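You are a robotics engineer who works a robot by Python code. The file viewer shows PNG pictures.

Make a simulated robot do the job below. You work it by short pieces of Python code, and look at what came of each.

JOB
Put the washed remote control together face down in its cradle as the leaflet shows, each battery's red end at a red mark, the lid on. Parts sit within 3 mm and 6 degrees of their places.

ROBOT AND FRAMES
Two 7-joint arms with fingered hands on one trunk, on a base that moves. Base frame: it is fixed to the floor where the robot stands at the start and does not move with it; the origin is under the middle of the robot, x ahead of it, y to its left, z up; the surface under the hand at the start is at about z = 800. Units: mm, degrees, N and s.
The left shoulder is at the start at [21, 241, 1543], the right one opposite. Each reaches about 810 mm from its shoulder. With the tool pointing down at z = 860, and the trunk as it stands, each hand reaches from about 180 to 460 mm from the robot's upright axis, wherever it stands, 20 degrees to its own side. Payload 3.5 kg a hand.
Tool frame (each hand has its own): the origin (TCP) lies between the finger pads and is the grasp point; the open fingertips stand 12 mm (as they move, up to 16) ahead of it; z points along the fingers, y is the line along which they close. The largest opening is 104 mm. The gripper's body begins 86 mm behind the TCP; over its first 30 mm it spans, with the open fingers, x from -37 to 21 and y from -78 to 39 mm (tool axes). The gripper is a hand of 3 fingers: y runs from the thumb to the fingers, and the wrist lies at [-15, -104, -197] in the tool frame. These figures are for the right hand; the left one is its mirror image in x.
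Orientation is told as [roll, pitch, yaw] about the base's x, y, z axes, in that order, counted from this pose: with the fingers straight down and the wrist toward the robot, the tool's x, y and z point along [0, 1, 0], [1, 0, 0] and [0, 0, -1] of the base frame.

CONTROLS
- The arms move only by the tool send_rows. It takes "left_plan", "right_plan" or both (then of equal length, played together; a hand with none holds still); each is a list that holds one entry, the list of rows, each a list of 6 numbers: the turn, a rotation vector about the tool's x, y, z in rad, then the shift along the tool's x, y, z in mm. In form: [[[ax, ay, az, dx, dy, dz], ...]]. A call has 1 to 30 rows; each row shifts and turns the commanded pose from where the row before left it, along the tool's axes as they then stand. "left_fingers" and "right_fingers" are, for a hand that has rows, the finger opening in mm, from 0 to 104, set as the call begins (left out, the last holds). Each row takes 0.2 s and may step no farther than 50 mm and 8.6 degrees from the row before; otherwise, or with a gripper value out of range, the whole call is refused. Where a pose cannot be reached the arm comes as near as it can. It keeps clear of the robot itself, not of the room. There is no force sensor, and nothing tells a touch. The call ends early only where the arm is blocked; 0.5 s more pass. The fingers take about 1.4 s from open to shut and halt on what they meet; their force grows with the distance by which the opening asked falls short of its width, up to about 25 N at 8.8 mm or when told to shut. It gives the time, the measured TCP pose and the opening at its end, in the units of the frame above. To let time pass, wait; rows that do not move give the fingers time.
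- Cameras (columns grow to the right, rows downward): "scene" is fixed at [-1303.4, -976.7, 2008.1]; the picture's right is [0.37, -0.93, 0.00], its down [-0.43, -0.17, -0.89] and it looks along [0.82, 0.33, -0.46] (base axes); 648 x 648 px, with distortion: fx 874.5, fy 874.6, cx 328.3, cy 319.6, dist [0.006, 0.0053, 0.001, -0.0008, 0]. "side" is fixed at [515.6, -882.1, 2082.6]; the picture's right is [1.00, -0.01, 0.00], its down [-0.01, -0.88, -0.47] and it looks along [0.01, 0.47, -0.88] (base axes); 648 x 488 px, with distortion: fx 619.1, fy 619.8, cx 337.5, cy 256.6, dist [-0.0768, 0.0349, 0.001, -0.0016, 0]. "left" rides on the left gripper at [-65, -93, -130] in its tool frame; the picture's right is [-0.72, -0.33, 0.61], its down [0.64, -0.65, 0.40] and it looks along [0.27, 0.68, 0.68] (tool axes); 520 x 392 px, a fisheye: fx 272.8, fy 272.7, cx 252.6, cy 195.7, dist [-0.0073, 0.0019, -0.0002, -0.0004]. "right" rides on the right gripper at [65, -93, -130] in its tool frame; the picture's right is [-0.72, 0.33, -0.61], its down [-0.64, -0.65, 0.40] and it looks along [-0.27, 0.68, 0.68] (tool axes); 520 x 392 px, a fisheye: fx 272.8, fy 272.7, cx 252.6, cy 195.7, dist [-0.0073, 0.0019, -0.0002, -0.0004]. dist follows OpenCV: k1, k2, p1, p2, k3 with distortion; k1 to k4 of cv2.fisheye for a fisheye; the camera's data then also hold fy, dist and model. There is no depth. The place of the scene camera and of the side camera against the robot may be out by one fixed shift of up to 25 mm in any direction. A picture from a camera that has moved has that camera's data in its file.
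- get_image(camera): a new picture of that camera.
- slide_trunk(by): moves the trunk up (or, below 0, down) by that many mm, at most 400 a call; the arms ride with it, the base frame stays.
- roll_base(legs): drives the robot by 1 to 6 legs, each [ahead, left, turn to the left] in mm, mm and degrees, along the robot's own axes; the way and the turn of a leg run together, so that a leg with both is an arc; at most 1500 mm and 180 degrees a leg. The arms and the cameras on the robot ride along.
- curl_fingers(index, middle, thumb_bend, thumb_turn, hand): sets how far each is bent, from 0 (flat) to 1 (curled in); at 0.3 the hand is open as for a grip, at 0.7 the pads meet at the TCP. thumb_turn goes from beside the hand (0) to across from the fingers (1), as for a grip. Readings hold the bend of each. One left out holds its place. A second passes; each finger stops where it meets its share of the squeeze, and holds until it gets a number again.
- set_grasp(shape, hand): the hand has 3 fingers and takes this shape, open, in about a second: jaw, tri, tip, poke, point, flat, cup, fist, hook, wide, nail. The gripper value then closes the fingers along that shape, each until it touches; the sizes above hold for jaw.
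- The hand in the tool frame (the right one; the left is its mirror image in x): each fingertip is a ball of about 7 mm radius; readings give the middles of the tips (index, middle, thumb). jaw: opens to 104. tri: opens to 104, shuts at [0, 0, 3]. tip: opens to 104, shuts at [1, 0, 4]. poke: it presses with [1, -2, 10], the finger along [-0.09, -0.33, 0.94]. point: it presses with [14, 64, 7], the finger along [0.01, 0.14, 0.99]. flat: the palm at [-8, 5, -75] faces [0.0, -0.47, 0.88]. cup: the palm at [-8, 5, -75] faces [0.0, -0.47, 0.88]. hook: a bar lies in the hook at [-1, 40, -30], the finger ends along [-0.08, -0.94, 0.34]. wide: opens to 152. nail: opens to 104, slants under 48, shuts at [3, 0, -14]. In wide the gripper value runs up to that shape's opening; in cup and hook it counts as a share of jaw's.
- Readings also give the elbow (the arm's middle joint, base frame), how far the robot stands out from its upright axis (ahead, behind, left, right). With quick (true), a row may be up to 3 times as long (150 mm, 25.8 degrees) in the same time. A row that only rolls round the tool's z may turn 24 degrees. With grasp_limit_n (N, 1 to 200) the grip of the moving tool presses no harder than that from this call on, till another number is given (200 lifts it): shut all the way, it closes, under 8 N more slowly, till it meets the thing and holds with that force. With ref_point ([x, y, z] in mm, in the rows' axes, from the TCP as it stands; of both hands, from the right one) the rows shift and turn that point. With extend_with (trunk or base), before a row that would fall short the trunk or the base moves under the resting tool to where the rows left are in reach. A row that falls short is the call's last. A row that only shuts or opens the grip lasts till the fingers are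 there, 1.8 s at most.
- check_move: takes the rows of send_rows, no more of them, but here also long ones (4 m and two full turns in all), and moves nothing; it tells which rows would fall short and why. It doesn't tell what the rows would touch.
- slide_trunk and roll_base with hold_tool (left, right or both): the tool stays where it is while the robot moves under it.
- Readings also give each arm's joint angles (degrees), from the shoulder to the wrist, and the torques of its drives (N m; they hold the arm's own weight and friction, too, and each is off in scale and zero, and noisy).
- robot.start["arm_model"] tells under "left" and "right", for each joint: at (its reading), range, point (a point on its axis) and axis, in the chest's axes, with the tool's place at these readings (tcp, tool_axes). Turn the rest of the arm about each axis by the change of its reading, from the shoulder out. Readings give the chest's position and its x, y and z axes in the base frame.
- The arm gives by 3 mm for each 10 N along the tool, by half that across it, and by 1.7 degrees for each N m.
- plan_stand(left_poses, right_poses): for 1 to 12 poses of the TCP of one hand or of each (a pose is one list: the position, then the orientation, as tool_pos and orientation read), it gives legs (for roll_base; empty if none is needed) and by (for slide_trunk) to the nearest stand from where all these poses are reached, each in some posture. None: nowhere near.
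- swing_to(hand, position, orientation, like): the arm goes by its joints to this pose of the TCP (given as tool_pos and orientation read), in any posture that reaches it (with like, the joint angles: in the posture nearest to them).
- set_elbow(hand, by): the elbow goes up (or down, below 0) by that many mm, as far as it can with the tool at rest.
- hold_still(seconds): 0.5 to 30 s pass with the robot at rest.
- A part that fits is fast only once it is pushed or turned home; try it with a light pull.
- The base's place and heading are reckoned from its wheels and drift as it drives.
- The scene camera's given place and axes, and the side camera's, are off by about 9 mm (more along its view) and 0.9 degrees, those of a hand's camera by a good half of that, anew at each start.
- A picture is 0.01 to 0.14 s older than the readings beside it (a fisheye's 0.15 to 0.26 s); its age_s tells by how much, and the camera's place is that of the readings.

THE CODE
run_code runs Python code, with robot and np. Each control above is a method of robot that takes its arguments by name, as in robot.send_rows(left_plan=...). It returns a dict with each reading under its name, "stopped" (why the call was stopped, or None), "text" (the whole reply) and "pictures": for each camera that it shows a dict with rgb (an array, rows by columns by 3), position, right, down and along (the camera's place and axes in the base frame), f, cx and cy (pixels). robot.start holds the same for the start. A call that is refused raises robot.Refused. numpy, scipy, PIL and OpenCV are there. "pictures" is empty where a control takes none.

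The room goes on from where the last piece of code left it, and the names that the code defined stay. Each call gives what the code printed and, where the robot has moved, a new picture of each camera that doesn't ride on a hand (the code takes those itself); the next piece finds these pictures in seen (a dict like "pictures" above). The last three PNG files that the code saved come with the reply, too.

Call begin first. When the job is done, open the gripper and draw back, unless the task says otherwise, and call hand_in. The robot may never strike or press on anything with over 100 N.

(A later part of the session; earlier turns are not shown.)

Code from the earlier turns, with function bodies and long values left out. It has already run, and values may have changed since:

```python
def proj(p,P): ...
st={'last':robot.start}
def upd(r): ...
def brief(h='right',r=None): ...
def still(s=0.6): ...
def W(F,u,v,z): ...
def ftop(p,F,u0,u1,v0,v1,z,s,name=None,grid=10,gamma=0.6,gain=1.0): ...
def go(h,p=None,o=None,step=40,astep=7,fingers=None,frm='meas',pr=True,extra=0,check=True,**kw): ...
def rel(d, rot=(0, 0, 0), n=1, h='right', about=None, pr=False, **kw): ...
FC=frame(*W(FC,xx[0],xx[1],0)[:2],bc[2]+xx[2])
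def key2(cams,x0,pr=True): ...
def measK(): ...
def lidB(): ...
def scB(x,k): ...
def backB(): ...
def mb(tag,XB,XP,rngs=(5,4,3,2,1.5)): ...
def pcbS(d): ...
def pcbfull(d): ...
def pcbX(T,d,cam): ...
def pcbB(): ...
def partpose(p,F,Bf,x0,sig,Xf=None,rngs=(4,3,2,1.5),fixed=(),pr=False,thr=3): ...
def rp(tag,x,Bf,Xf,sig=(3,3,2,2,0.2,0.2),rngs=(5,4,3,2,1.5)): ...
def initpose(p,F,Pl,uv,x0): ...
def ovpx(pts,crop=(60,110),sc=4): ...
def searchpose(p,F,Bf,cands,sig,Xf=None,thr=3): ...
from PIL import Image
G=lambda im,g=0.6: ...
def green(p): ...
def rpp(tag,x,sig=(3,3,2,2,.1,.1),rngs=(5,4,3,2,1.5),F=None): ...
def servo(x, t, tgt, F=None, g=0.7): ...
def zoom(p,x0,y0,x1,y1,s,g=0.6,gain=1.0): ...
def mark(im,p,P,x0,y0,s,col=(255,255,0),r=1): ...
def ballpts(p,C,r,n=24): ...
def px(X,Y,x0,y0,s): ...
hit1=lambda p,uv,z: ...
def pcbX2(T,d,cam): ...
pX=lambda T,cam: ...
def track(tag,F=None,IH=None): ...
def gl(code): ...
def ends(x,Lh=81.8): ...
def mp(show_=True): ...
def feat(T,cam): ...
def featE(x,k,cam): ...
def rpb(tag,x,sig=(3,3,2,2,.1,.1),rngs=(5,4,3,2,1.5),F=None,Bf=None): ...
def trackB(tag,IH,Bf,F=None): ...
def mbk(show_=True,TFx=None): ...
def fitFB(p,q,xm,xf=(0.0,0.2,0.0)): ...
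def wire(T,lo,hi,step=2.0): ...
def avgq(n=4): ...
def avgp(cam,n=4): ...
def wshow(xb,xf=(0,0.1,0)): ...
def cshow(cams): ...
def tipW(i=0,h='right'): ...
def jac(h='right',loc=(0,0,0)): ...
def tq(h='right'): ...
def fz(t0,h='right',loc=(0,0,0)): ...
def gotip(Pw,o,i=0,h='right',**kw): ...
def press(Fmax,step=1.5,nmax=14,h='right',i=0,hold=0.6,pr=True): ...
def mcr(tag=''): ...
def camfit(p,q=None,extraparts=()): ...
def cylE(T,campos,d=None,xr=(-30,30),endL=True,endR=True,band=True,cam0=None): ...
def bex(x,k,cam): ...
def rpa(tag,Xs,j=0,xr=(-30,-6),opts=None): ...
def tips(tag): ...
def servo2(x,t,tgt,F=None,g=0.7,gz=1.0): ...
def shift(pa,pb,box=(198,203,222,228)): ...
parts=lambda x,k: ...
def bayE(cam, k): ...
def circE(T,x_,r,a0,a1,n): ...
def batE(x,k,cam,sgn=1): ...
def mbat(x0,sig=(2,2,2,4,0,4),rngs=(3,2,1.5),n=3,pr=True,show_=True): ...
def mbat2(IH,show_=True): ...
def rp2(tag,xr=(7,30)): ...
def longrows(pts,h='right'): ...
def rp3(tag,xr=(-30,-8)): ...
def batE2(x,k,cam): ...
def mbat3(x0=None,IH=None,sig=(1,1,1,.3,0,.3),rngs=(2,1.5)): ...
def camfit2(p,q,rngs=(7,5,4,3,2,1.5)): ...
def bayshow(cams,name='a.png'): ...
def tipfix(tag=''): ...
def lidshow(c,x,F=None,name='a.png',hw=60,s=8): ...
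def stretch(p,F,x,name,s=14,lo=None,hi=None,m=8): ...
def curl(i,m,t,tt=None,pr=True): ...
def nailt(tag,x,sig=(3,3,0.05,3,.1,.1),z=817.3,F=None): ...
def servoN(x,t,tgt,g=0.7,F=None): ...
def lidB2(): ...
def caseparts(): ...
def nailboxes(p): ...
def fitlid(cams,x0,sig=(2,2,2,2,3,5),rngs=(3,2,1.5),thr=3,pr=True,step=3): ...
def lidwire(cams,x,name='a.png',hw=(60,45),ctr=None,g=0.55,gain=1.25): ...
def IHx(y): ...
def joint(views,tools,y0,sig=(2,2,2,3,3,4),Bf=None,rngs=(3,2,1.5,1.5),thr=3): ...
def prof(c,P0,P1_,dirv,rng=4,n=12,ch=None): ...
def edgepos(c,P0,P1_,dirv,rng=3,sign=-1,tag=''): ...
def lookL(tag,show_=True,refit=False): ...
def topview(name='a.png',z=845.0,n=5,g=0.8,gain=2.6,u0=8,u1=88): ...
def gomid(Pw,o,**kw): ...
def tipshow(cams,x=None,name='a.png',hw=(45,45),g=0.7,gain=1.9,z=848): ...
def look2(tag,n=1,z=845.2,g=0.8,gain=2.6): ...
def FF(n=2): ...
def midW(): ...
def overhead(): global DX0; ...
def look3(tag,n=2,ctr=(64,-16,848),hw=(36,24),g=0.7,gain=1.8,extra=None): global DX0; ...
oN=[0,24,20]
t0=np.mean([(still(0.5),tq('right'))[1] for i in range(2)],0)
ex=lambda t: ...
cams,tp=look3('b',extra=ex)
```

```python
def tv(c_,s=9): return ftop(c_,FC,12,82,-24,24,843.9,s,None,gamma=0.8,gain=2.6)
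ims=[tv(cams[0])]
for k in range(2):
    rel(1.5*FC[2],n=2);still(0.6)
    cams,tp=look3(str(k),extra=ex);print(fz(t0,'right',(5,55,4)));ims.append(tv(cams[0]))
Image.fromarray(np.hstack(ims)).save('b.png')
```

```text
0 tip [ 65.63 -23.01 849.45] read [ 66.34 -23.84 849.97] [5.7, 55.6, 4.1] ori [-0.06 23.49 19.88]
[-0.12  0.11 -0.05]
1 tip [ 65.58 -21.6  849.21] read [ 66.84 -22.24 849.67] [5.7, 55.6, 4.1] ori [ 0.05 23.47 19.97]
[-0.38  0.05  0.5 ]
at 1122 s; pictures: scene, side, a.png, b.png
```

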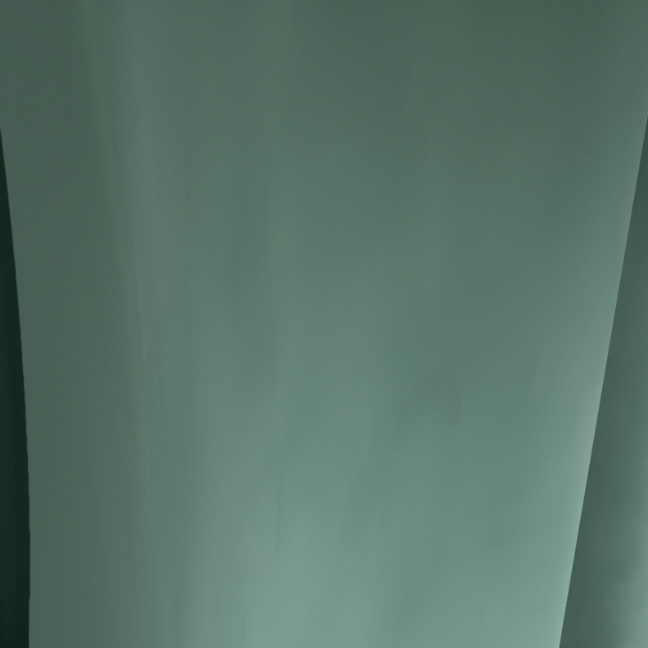

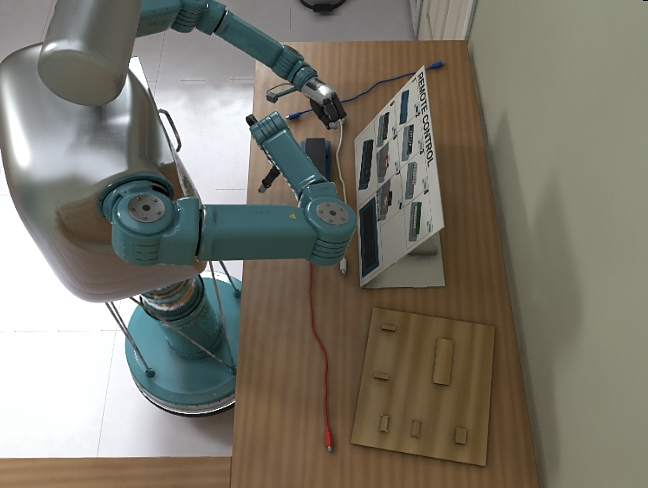

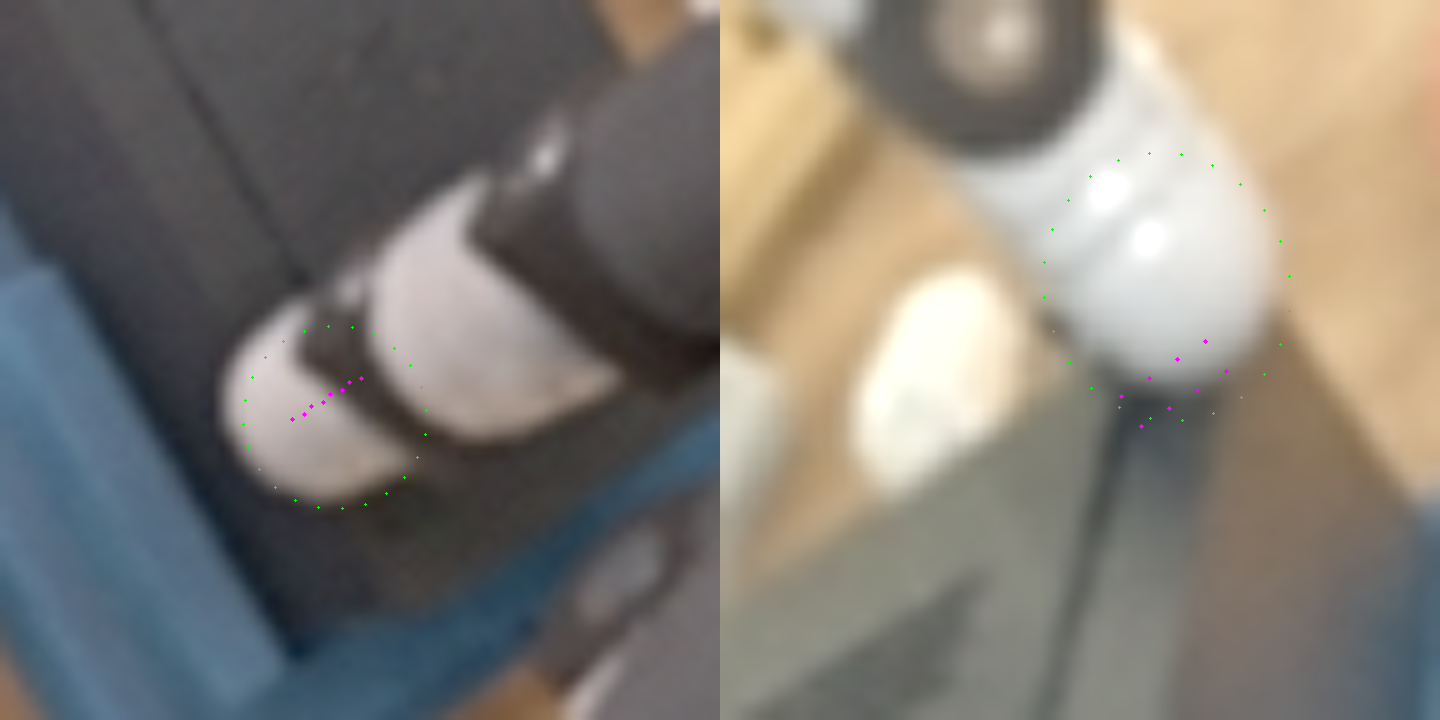

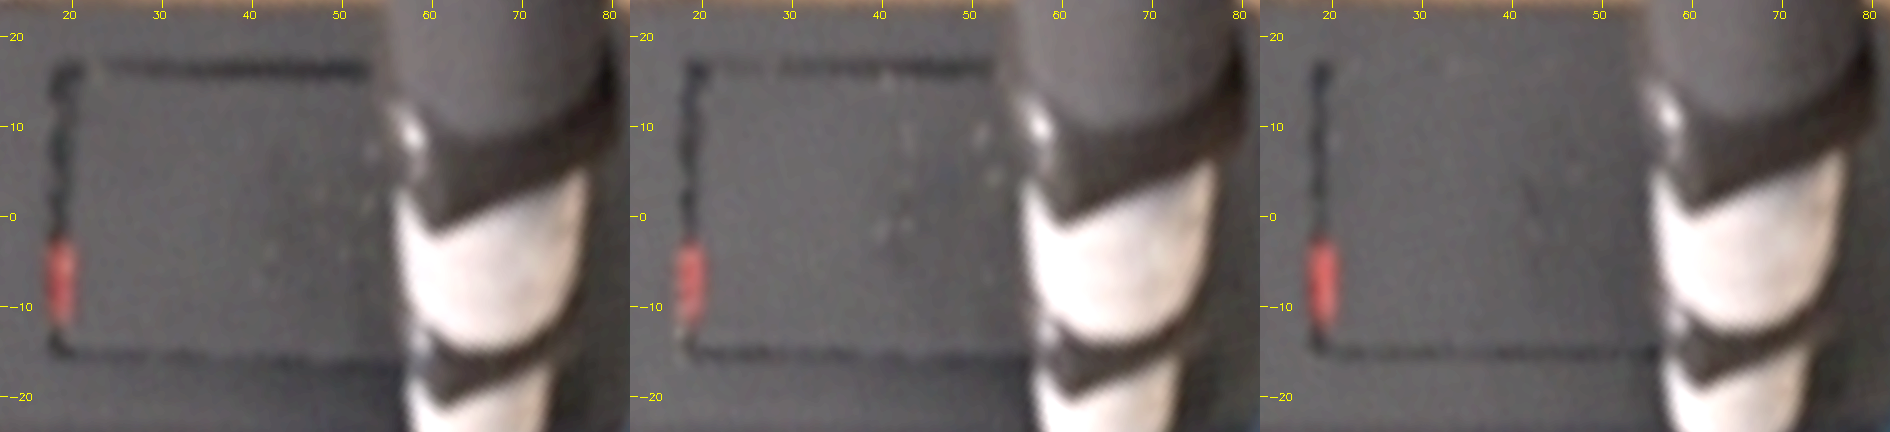

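```python
rel(-2.5*FC[2],n=2);rel([0,0,14],n=3)
oN=[0,23,62]
gotip(W(FC,80,-8,866),[0,23,42],step=10,astep=4);print(st['last']['right_joint angles'])
gotip(W(FC,85,-3,860),oN,step=10,astep=4);still(0.6);print(st['last']['right_joint angles'])
DX0=[np.zeros(3),np.array([0,2,-1.]),np.array([-2,0,-1.]),np.array([2,2,-1.])]
ex=lambda t:[(u_,0,z_) for z_ in (843.9,845.9) for u_ in (73,76,79,82)]
cams,tp=look3('a',extra=ex,ctr=(74,0,848))
Image.fromarray(ftop(cams[0],FC,12,92,-24,24,843.9,12,None,gamma=0.8,gain=2.6)).save('b.png')
```

```text
right t 1125.7 pos [423.2, -69.9, 890.0] ori [-0.2, 22.8, 42.0] w 99.4 stopped None
[81.5, 24.7, -100.4, 114.4, 57.4, -76.8, 74.6]
right t 1127.1 pos [438.8, -82.7, 887.6] ori [0.0, 22.9, 61.8] w 99.4 stopped None
[83.9, 27.9, -102.9, 112.6, 61.7, -68.3, 51.1]
  cam 71 [-0.03  1.12 -0.76]
  cam 74 [-0.01  1.33 -0.88]
  cam 72 [-0.11  1.19 -0.87]
  cam 75 [ 0.1   1.34 -0.92]
a tip [ 81.85  -3.01 860.92] read [ 83.97  -4.63 862.09] [5.7, 55.6, 4.1] ori [-0.14 22.81 61.51]
at 1128 s; pictures: scene, side, a.png, b.png
```

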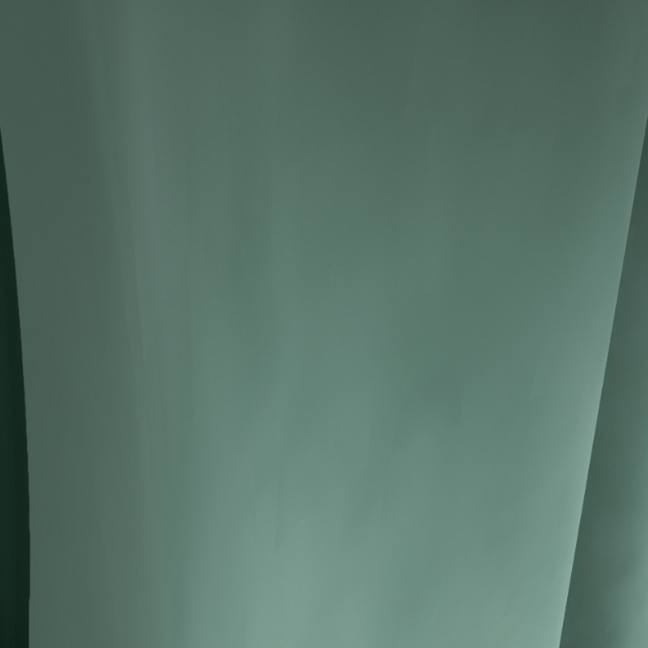

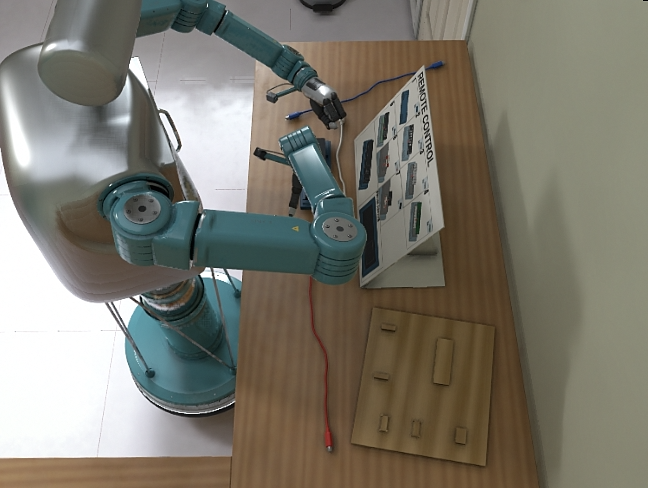

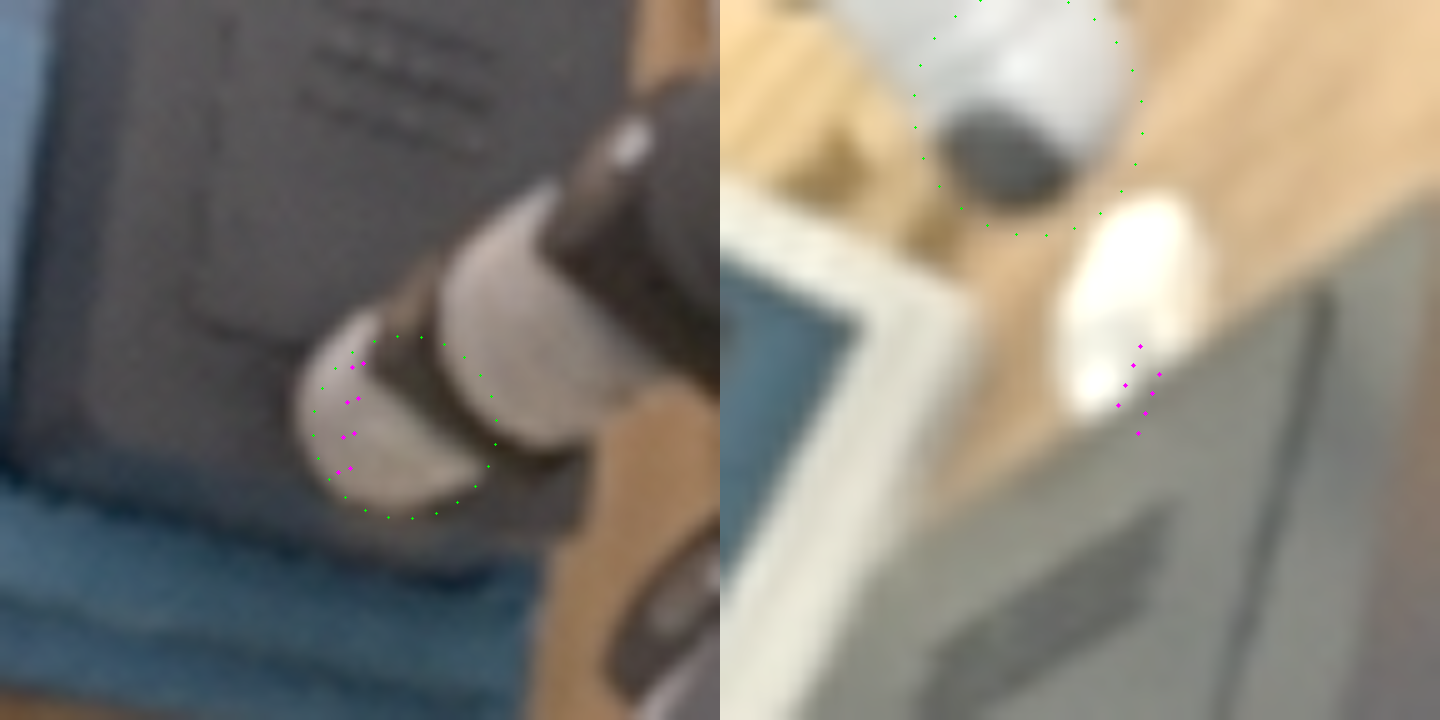

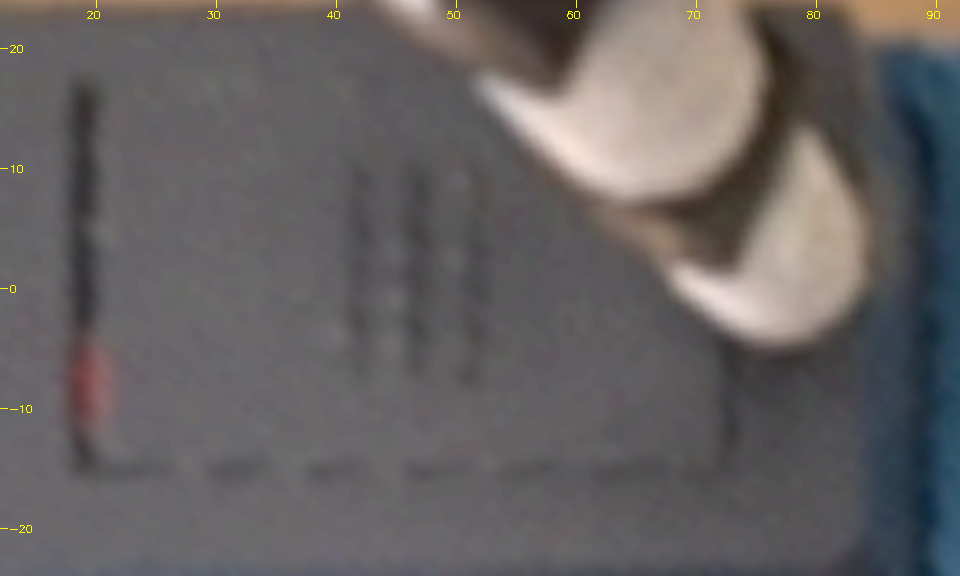

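```python
t0=np.mean([(still(0.5),tq('right'))[1] for i in range(2)],0)
rel(0.5*FC[1]+0.5*FC[2]+np.array([0,0,-9.0]),n=4);still(0.6)
cams,tp=look3('a',extra=ex,ctr=(74,0,848))
rel(np.array([0,0,849.3-tp[0][2]]),n=2);still(0.6)
cams,tp=look3('b',extra=ex,ctr=(74,0,848));print(fz(t0,'right',(5,55,4)))
```

```text
a tip [ 84.69  -3.1  852.93] read [ 87.04  -3.5  853.37] [5.7, 55.6, 4.1] ori [-0.15 22.84 61.48]
b tip [ 84.18  -4.15 848.64] read [ 86.83  -4.74 849.56] [6.6, 54.4, 4.1] ori [-0.16 22.84 61.5 ]
[ 0.2  -0.59 -0.18]
at 1136 s; pictures: scene, side, a.png
```

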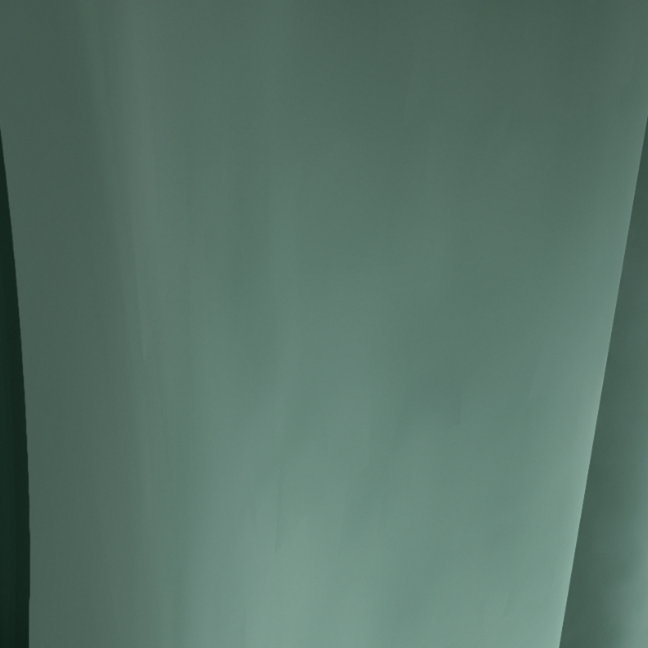

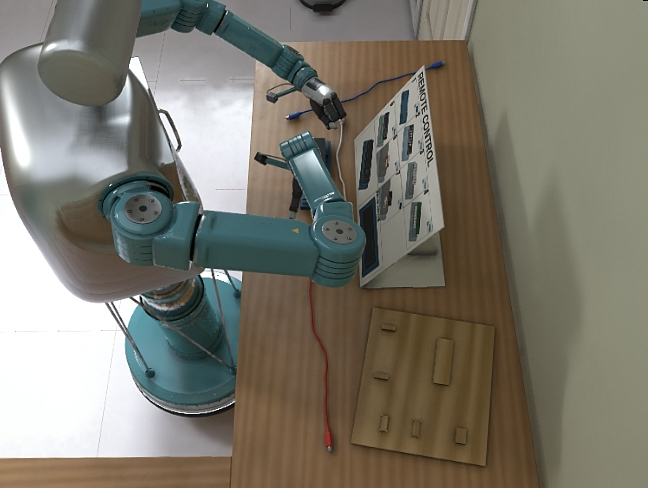

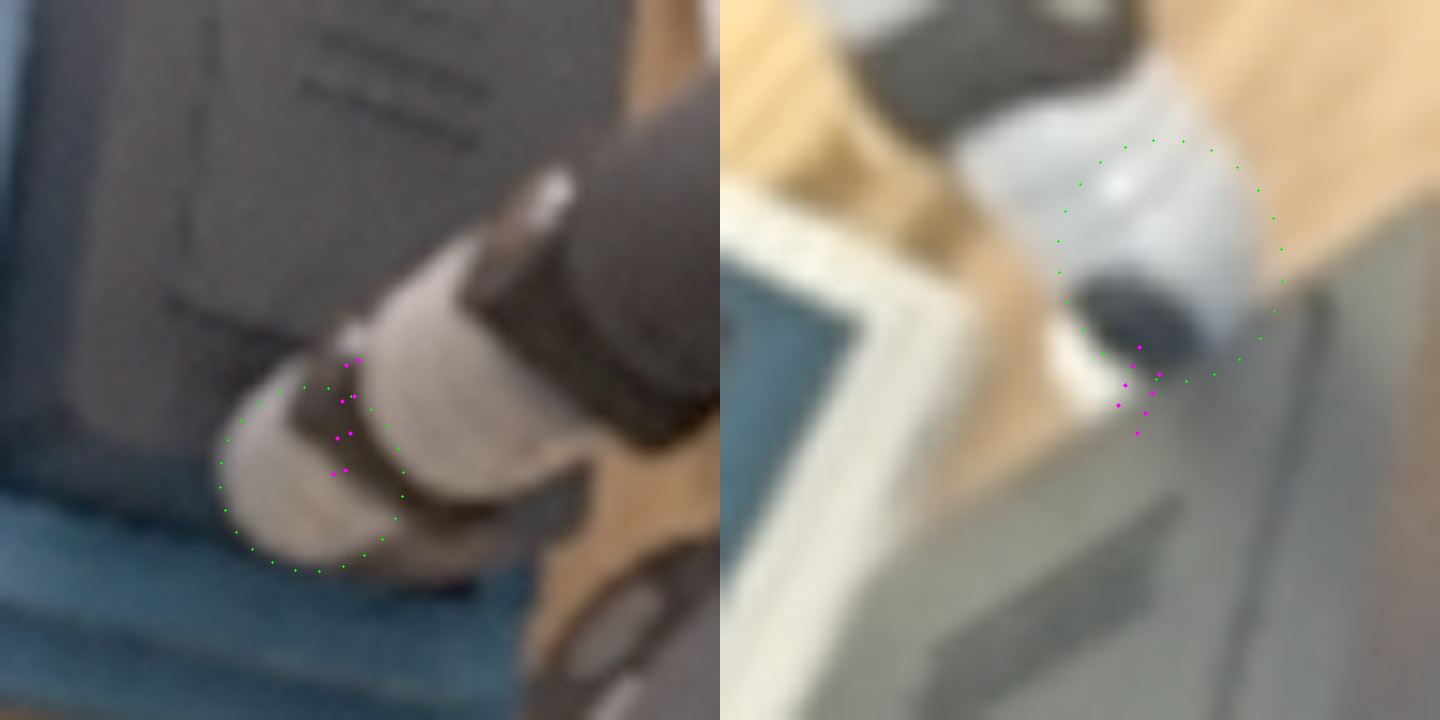

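```python
def gapL(c_):
    ss,o=prof(c_,W(FC,19,1,843.9),W(FC,19,13,843.9),FC[1],rng=4,n=20);b=(o[:4].mean()+o[-4:].mean())/2;return round(float(((b-o)*0.25).sum()/b),2)
ims=[tv(cams[0])];print('gap',gapL(cams[0]));g0=gapL(cams[0])
for d in (3.0,1.4,1.4):
    rel(-d*FC[1]+0.3*FC[2],n=2);still(0.6)
    cams,tp=look3(str(d),extra=ex,ctr=(74,0,848));print('gap',gapL(cams[0]),fz(t0,'right',(5,55,4)));ims.append(tv(cams[0]))
    if gapL(cams[0])<0.35*g0:break
Image.fromarray(np.hstack(ims[-3:])).save('b.png')
```

```text
gap 1.14
3.0 tip [ 80.75  -3.64 848.  ] read [ 82.18  -4.23 849.13] [6.3, 56.1, 4.8] ori [-0.17 22.81 61.48]
gap 1.21 [-0.03  0.2  -0.78]
1.4 tip [ 79.06  -2.89 847.33] read [ 80.43  -3.05 849.14] [6.3, 56.1, 4.8] ori [-0.04 22.76 61.57]
gap 0.89 [-0.04  0.12 -0.71]
1.4 tip [ 77.85  -2.7  848.12] read [ 79.03  -2.65 849.04] [6.3, 56.1, 4.8] ori [-0.16 22.81 61.52]
gap 0.56 [-0.12 -0.2   0.21]
at 1142 s; pictures: scene, side, a.png, b.png
```

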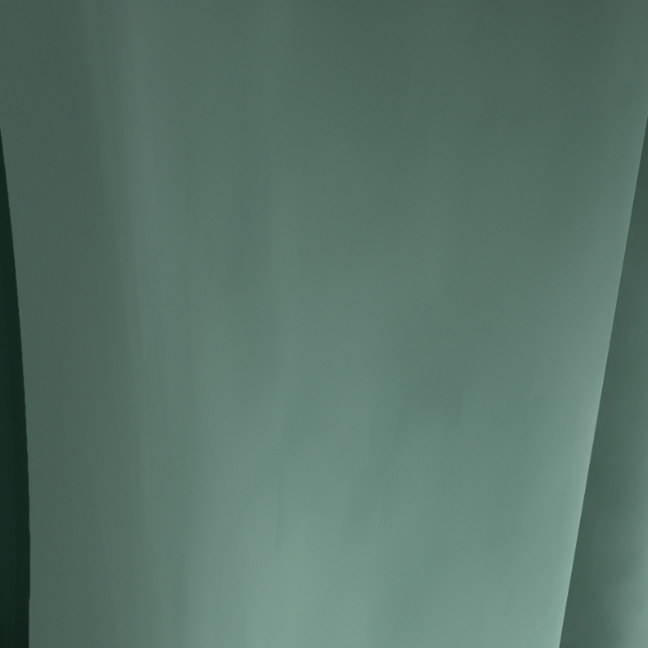

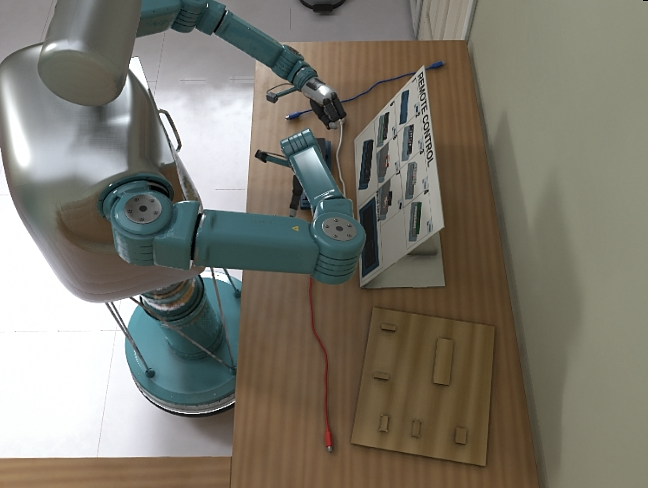

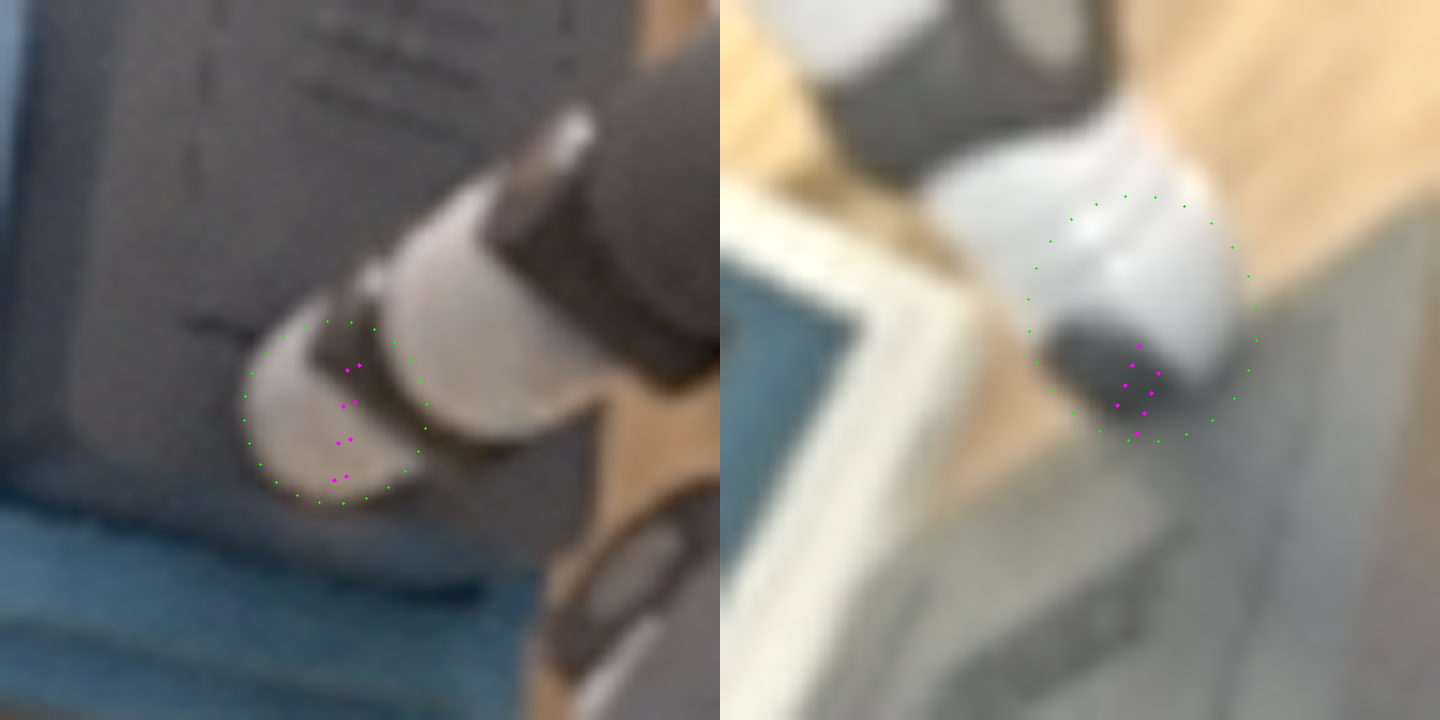

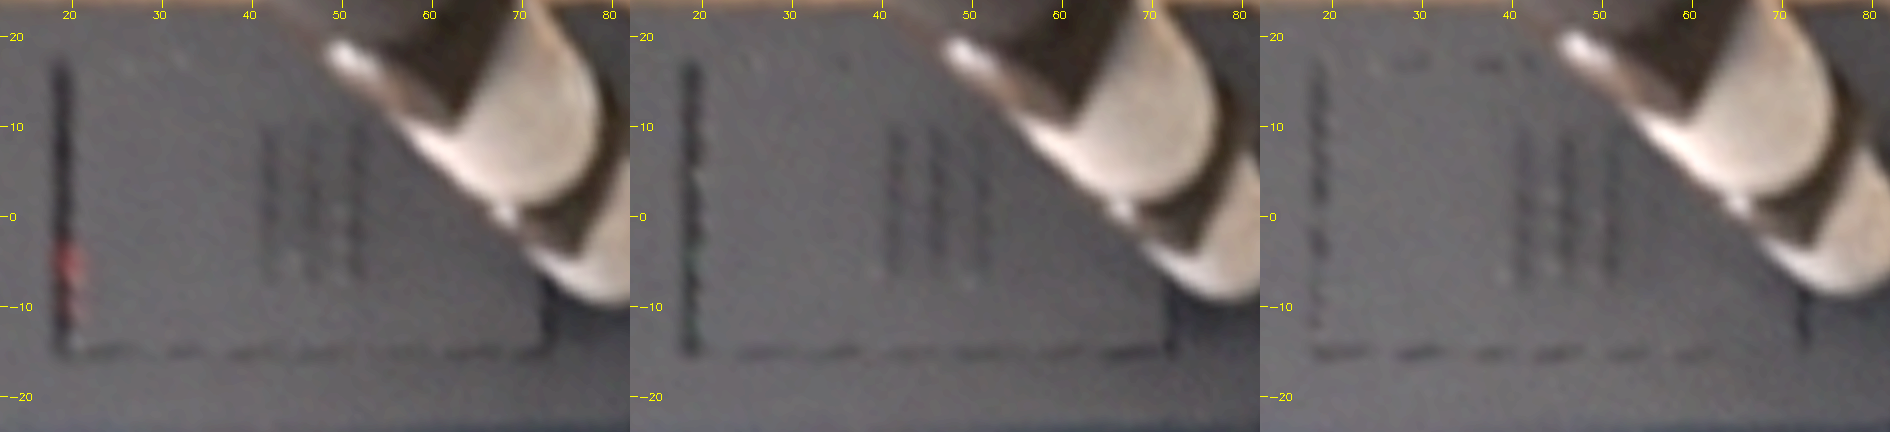

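```python
rel(1.5*FC[1]+np.array([0,0,6]),n=2);rel([0,0,22],n=2)
gotip(W(FC,75,20,880),[0,18,40],step=15,astep=4,pr=False)
pa3,qa3=overhead();print(st['last']['right_joint angles'])
```

```text
[78.5, 21.6, -100.6, 109.6, 41.8, -82.2, 97.1]
at 1148 s; pictures: scene, side, a.png, b.png
```

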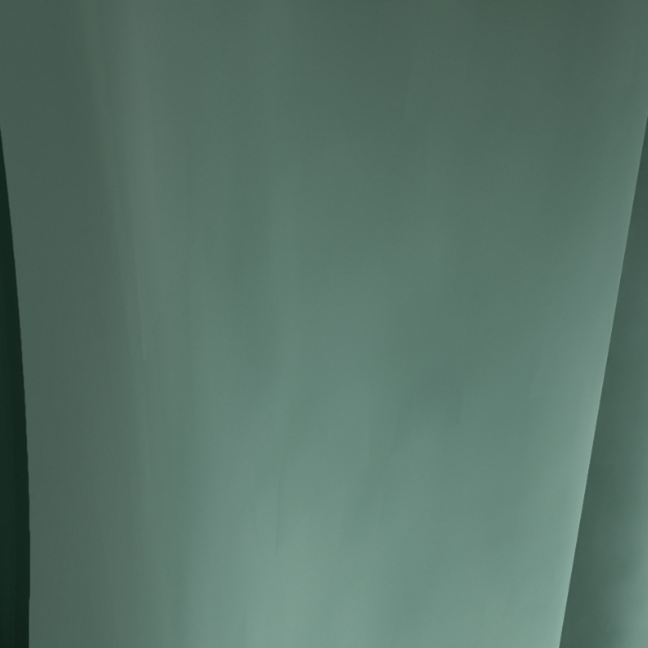

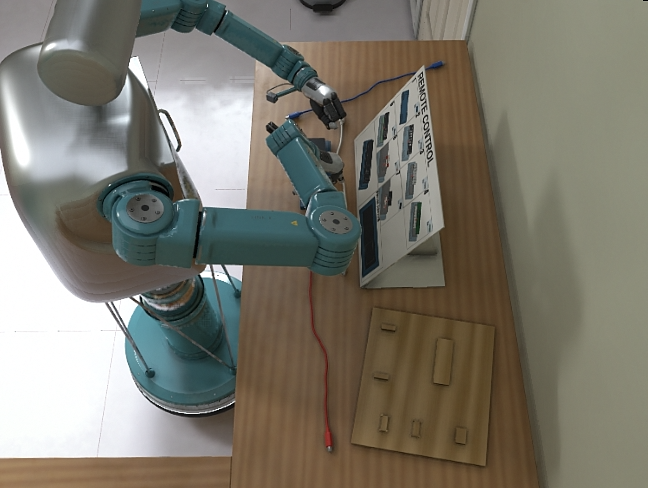

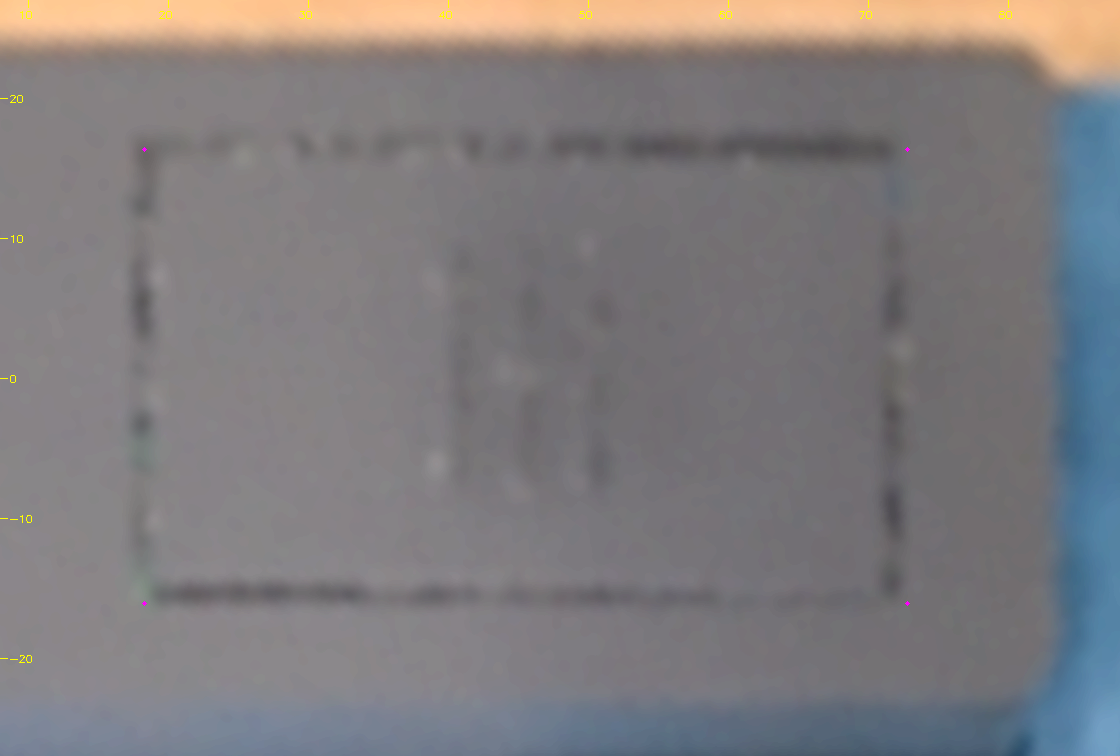

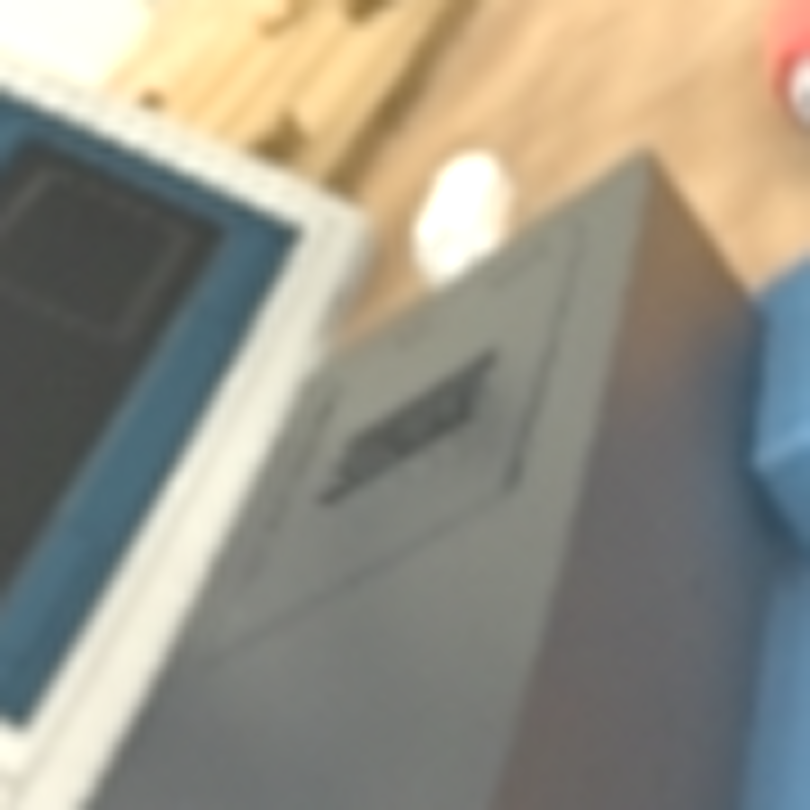

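```python
go('right',[460,-10,895],[0,0,30],step=15,astep=4,pr=False)
upd(robot.set_grasp(shape='poke',hand='right'));still(1.5);print(st['last']['right_fingertips'],st['last']['right_bend'])
oP=[0,-20,35]
gotip(W(FC,46.5,0,872),oP,step=12,astep=4);still(0.5)
gotip(W(FC,46.5,0,858),oP,step=6);still(0.6);print(st['last']['right_joint angles'])
DX0=[np.zeros(3),np.array([0,2,-1.]),np.array([2,2,-1.])]
ex=lambda t:[(45.3,0.3,843.9),(45.3,0.3,851)]
cams,tp=look3('a',extra=ex,ctr=(45,0,848),hw=(45,36))
```

```text
[[2.3, -1.6, 2.6], [-9.1, -2.9, -46.7], [5.5, -2.6, -41.3]] [0.71, 0.93, 1.0, 1.0]
right t 1155.2 pos [464.0, -2.9, 874.3] ori [0.2, -20.2, 35.1] w 0.0 stopped None
right t 1156.7 pos [463.0, 0.6, 860.4] ori [0.2, -20.2, 35.1] w 0.0 stopped None
[72.4, 17.0, -116.1, 113.7, -2.9, -83.7, 107.9]
  cam 96 [ 0.82  0.96 -1.31]
  cam 96 [ 0.78  1.04 -1.3 ]
  cam 95 [ 0.83  0.99 -1.31]
a tip [ 43.38   1.28 858.67] read [ 43.81  -0.   858.4 ] [2.9, 0.4, 2.5] ori [  0.21 -20.25  35.07]
at 1158 s; pictures: scene, side, a.png
```

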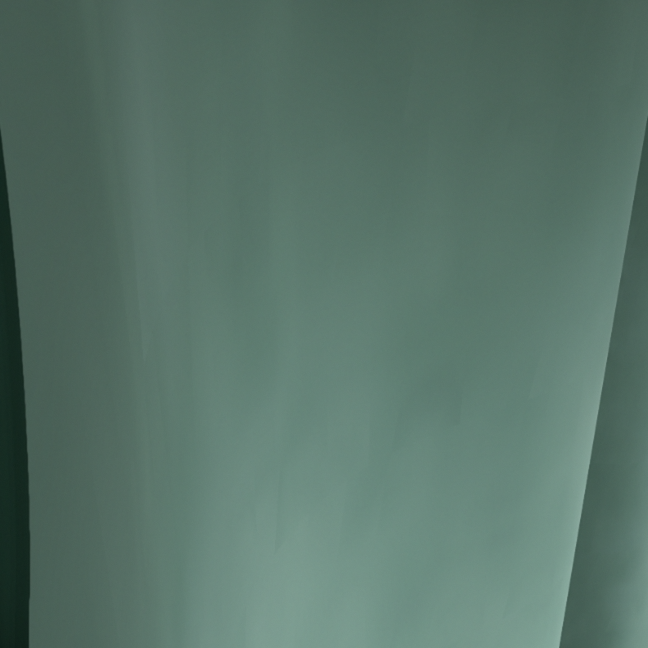

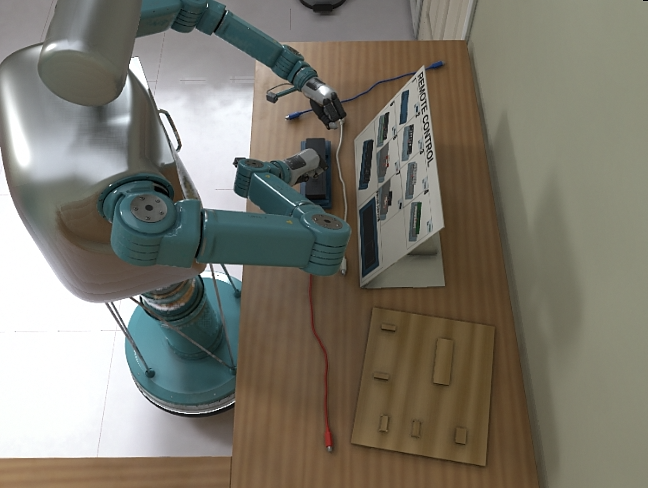

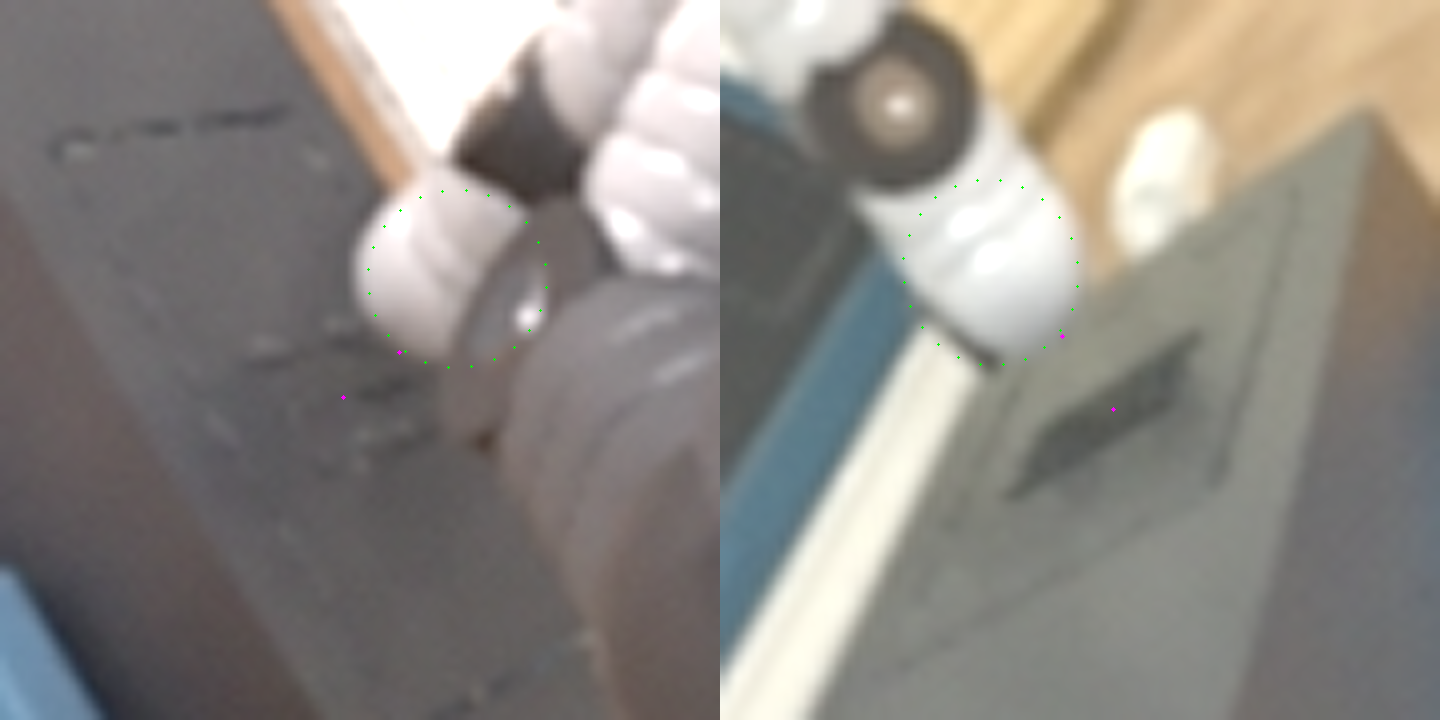

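```python
rel(2.3*FC[1]-1.2*FC[2]+np.array([0,0,-4.5]),n=3);still(0.6)
tot=press(24,nmax=20,hold=1.0)
cams,tp=look3('pressed',n=1,extra=ex,ctr=(45,0,848),hw=(45,36))
rel([0,0,tot+3],n=4);still(0.6);brief('right')
```

```text
1.5 tip [ 47.71  -1.31 852.9 ] F [-0.9 -2.9  2.8] [2.9, 0.4, 2.5]
3.0 tip [ 47.31  -0.81 851.1 ] F [ 0.4 -1.4  1. ] [2.9, 0.4, 2.5]
4.5 tip [ 47.21  -0.69 850.71] F [-0.  -1.7  3. ] [2.9, 0.4, 2.5]
6.0 tip [ 47.36  -0.25 851.5 ] F [-0.4 -0.6  4.2] [1.9, 1.4, 2.2]
7.5 tip [ 47.35  -0.25 851.42] F [-0.8  0.2  7.1] [1.9, 1.4, 2.2]
9.0 tip [ 47.06   0.05 851.62] F [ 0.5 -2.6  9.7] [1.9, 1.4, 2.2]
10.5 tip [ 47.35  -0.44 851.43] F [0.9 1.7 8.8] [1.9, 1.4, 2.2]
12.0 tip [ 47.25  -0.24 851.13] F [-0.1  0.1 11.5] [1.9, 1.4, 2.2]
13.5 tip [ 46.98   1.02 849.75] F [ 0.3 -3.4 14.8] [2.7, 0.1, 3.3]
15.0 tip [ 46.87   1.03 849.55] F [-0.1 -3.7 17. ] [2.7, 0.1, 3.3]
16.5 tip [ 47.5    0.31 850.39] F [-0.   0.3 16.4] [1.6, 1.1, 2.9]
18.0 tip [ 47.3    0.74 850.4 ] F [-0.3 -1.7 21.2] [1.6, 1.1, 2.9]
19.5 tip [ 47.24  -0.22 849.41] F [ 0.3 -2.5 22. ] [1.8, -0.3, 3.0]
21.0 tip [ 46.15   0.4  850.3 ] F [-1.2 -2.6 24.5] [2.2, 1.3, 3.1]
pressed tip [ 45.78   1.49 849.91] read [ 45.23   1.18 850.94] [2.1, -1.7, 2.1] ori [  0.47 -21.41  34.76]
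right t 1171.0 pos [461.8, -1.9, 861.0] ori [-0.2, -19.8, 35.0] w 0.0 stopped None
at 1171 s; pictures: scene, side, a.png
```

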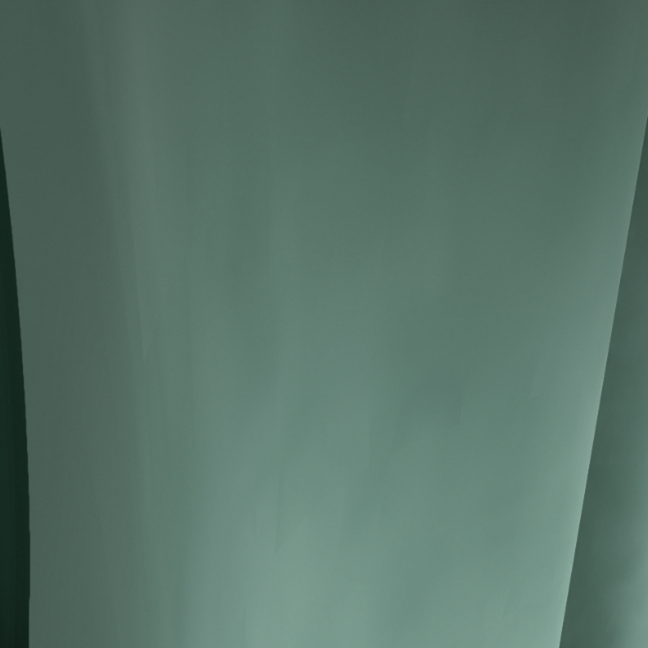

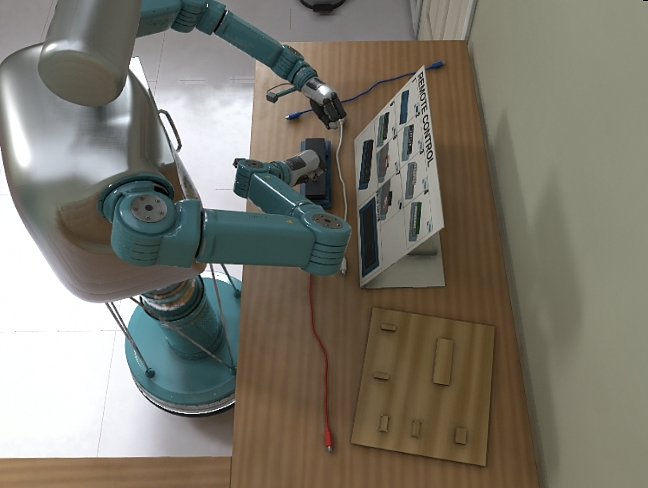

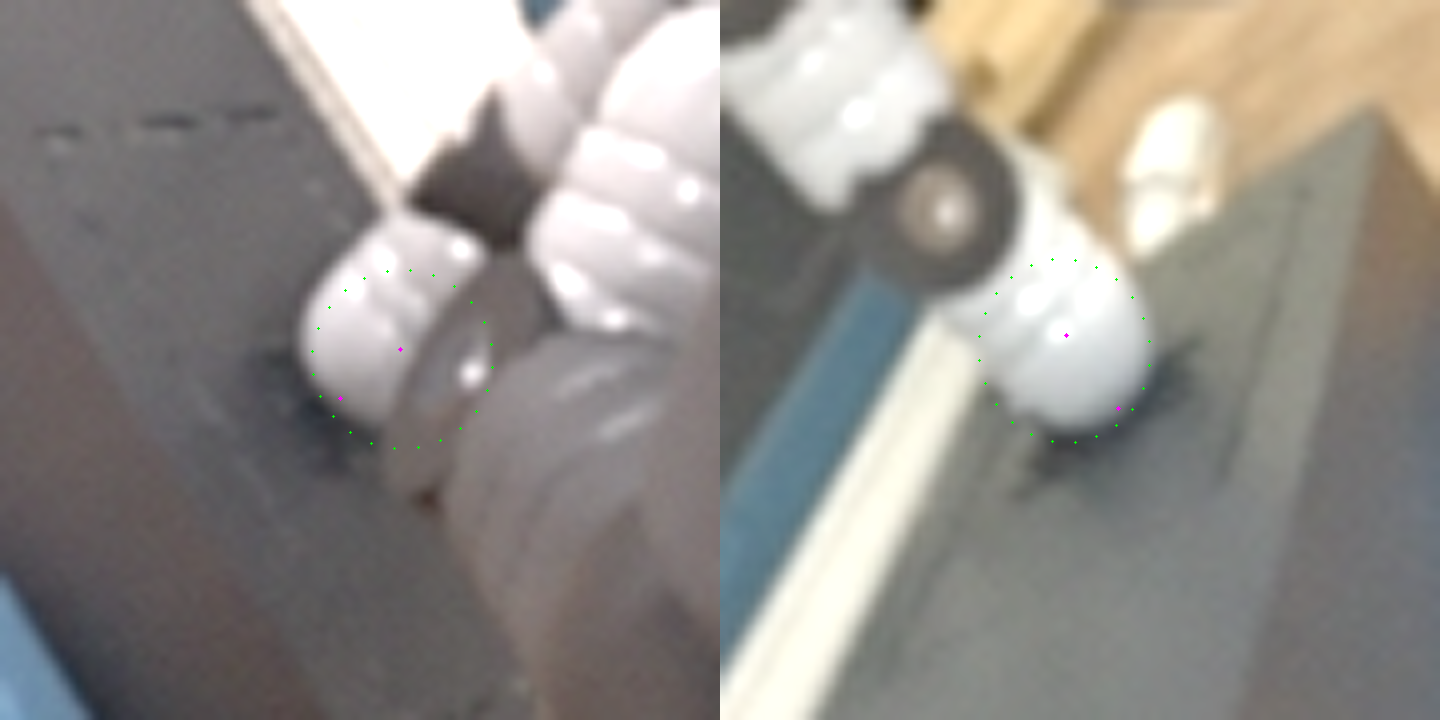

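```python
pb3,qb3=pa3,qa3
rel([0,0,22],n=2)
pa3,qa3=overhead()
def seams(c_):
    o=[]
    for nm,(a,b,d) in {'far-left':((22,16.3),(42,16.3),FC[2]),'far-right':((50,16.3),(69,16.3),FC[2]),'near-left':((22,-15.7),(42,-15.7),FC[2]),'near-right':((50,-15.7),(69,-15.7),FC[2]),'left':((18.3,-12),(18.3,13),FC[1]),'right':((72,-12),(72,13),FC[1])}.items():
        ss,pr_=prof(c_,W(FC,*a,843.9),W(FC,*b,843.9),d,rng=3.5,n=40);bg=np.linspace(pr_[:4].mean(),pr_[-4:].mean(),len(pr_));o.append((nm,round(float(((bg-pr_)/bg*0.25).sum()),2)))
    return o
print(seams(pb3));print(seams(pa3))
Image.fromarray(np.vstack([ftop(c_,FC,8,88,-24,24,843.9,10,None,gamma=0.8,gain=2.6) for c_ in (pb3,pa3)])).save('a.png')
uv=proj(qa3,W(FC,45,0,845)[None])[0].astype(int)
Image.fromarray(np.hstack([zoom(c_,uv[0]-40,uv[1]-40,uv[0]+40,uv[1]+40,9,0.8,2.0) for c_ in (qb3,qa3)])).save('b.png')
```

```text
[('far-left', 0.14), ('far-right', 0.48), ('near-left', 0.32), ('near-right', 0.14), ('left', 0.21), ('right', 0.23)]
[('far-left', 0.24), ('far-right', 0.44), ('near-left', 0.25), ('near-right', 0.14), ('left', 0.11), ('right', 0.21)]
at 1175 s; pictures: scene, side, a.png, b.png
```

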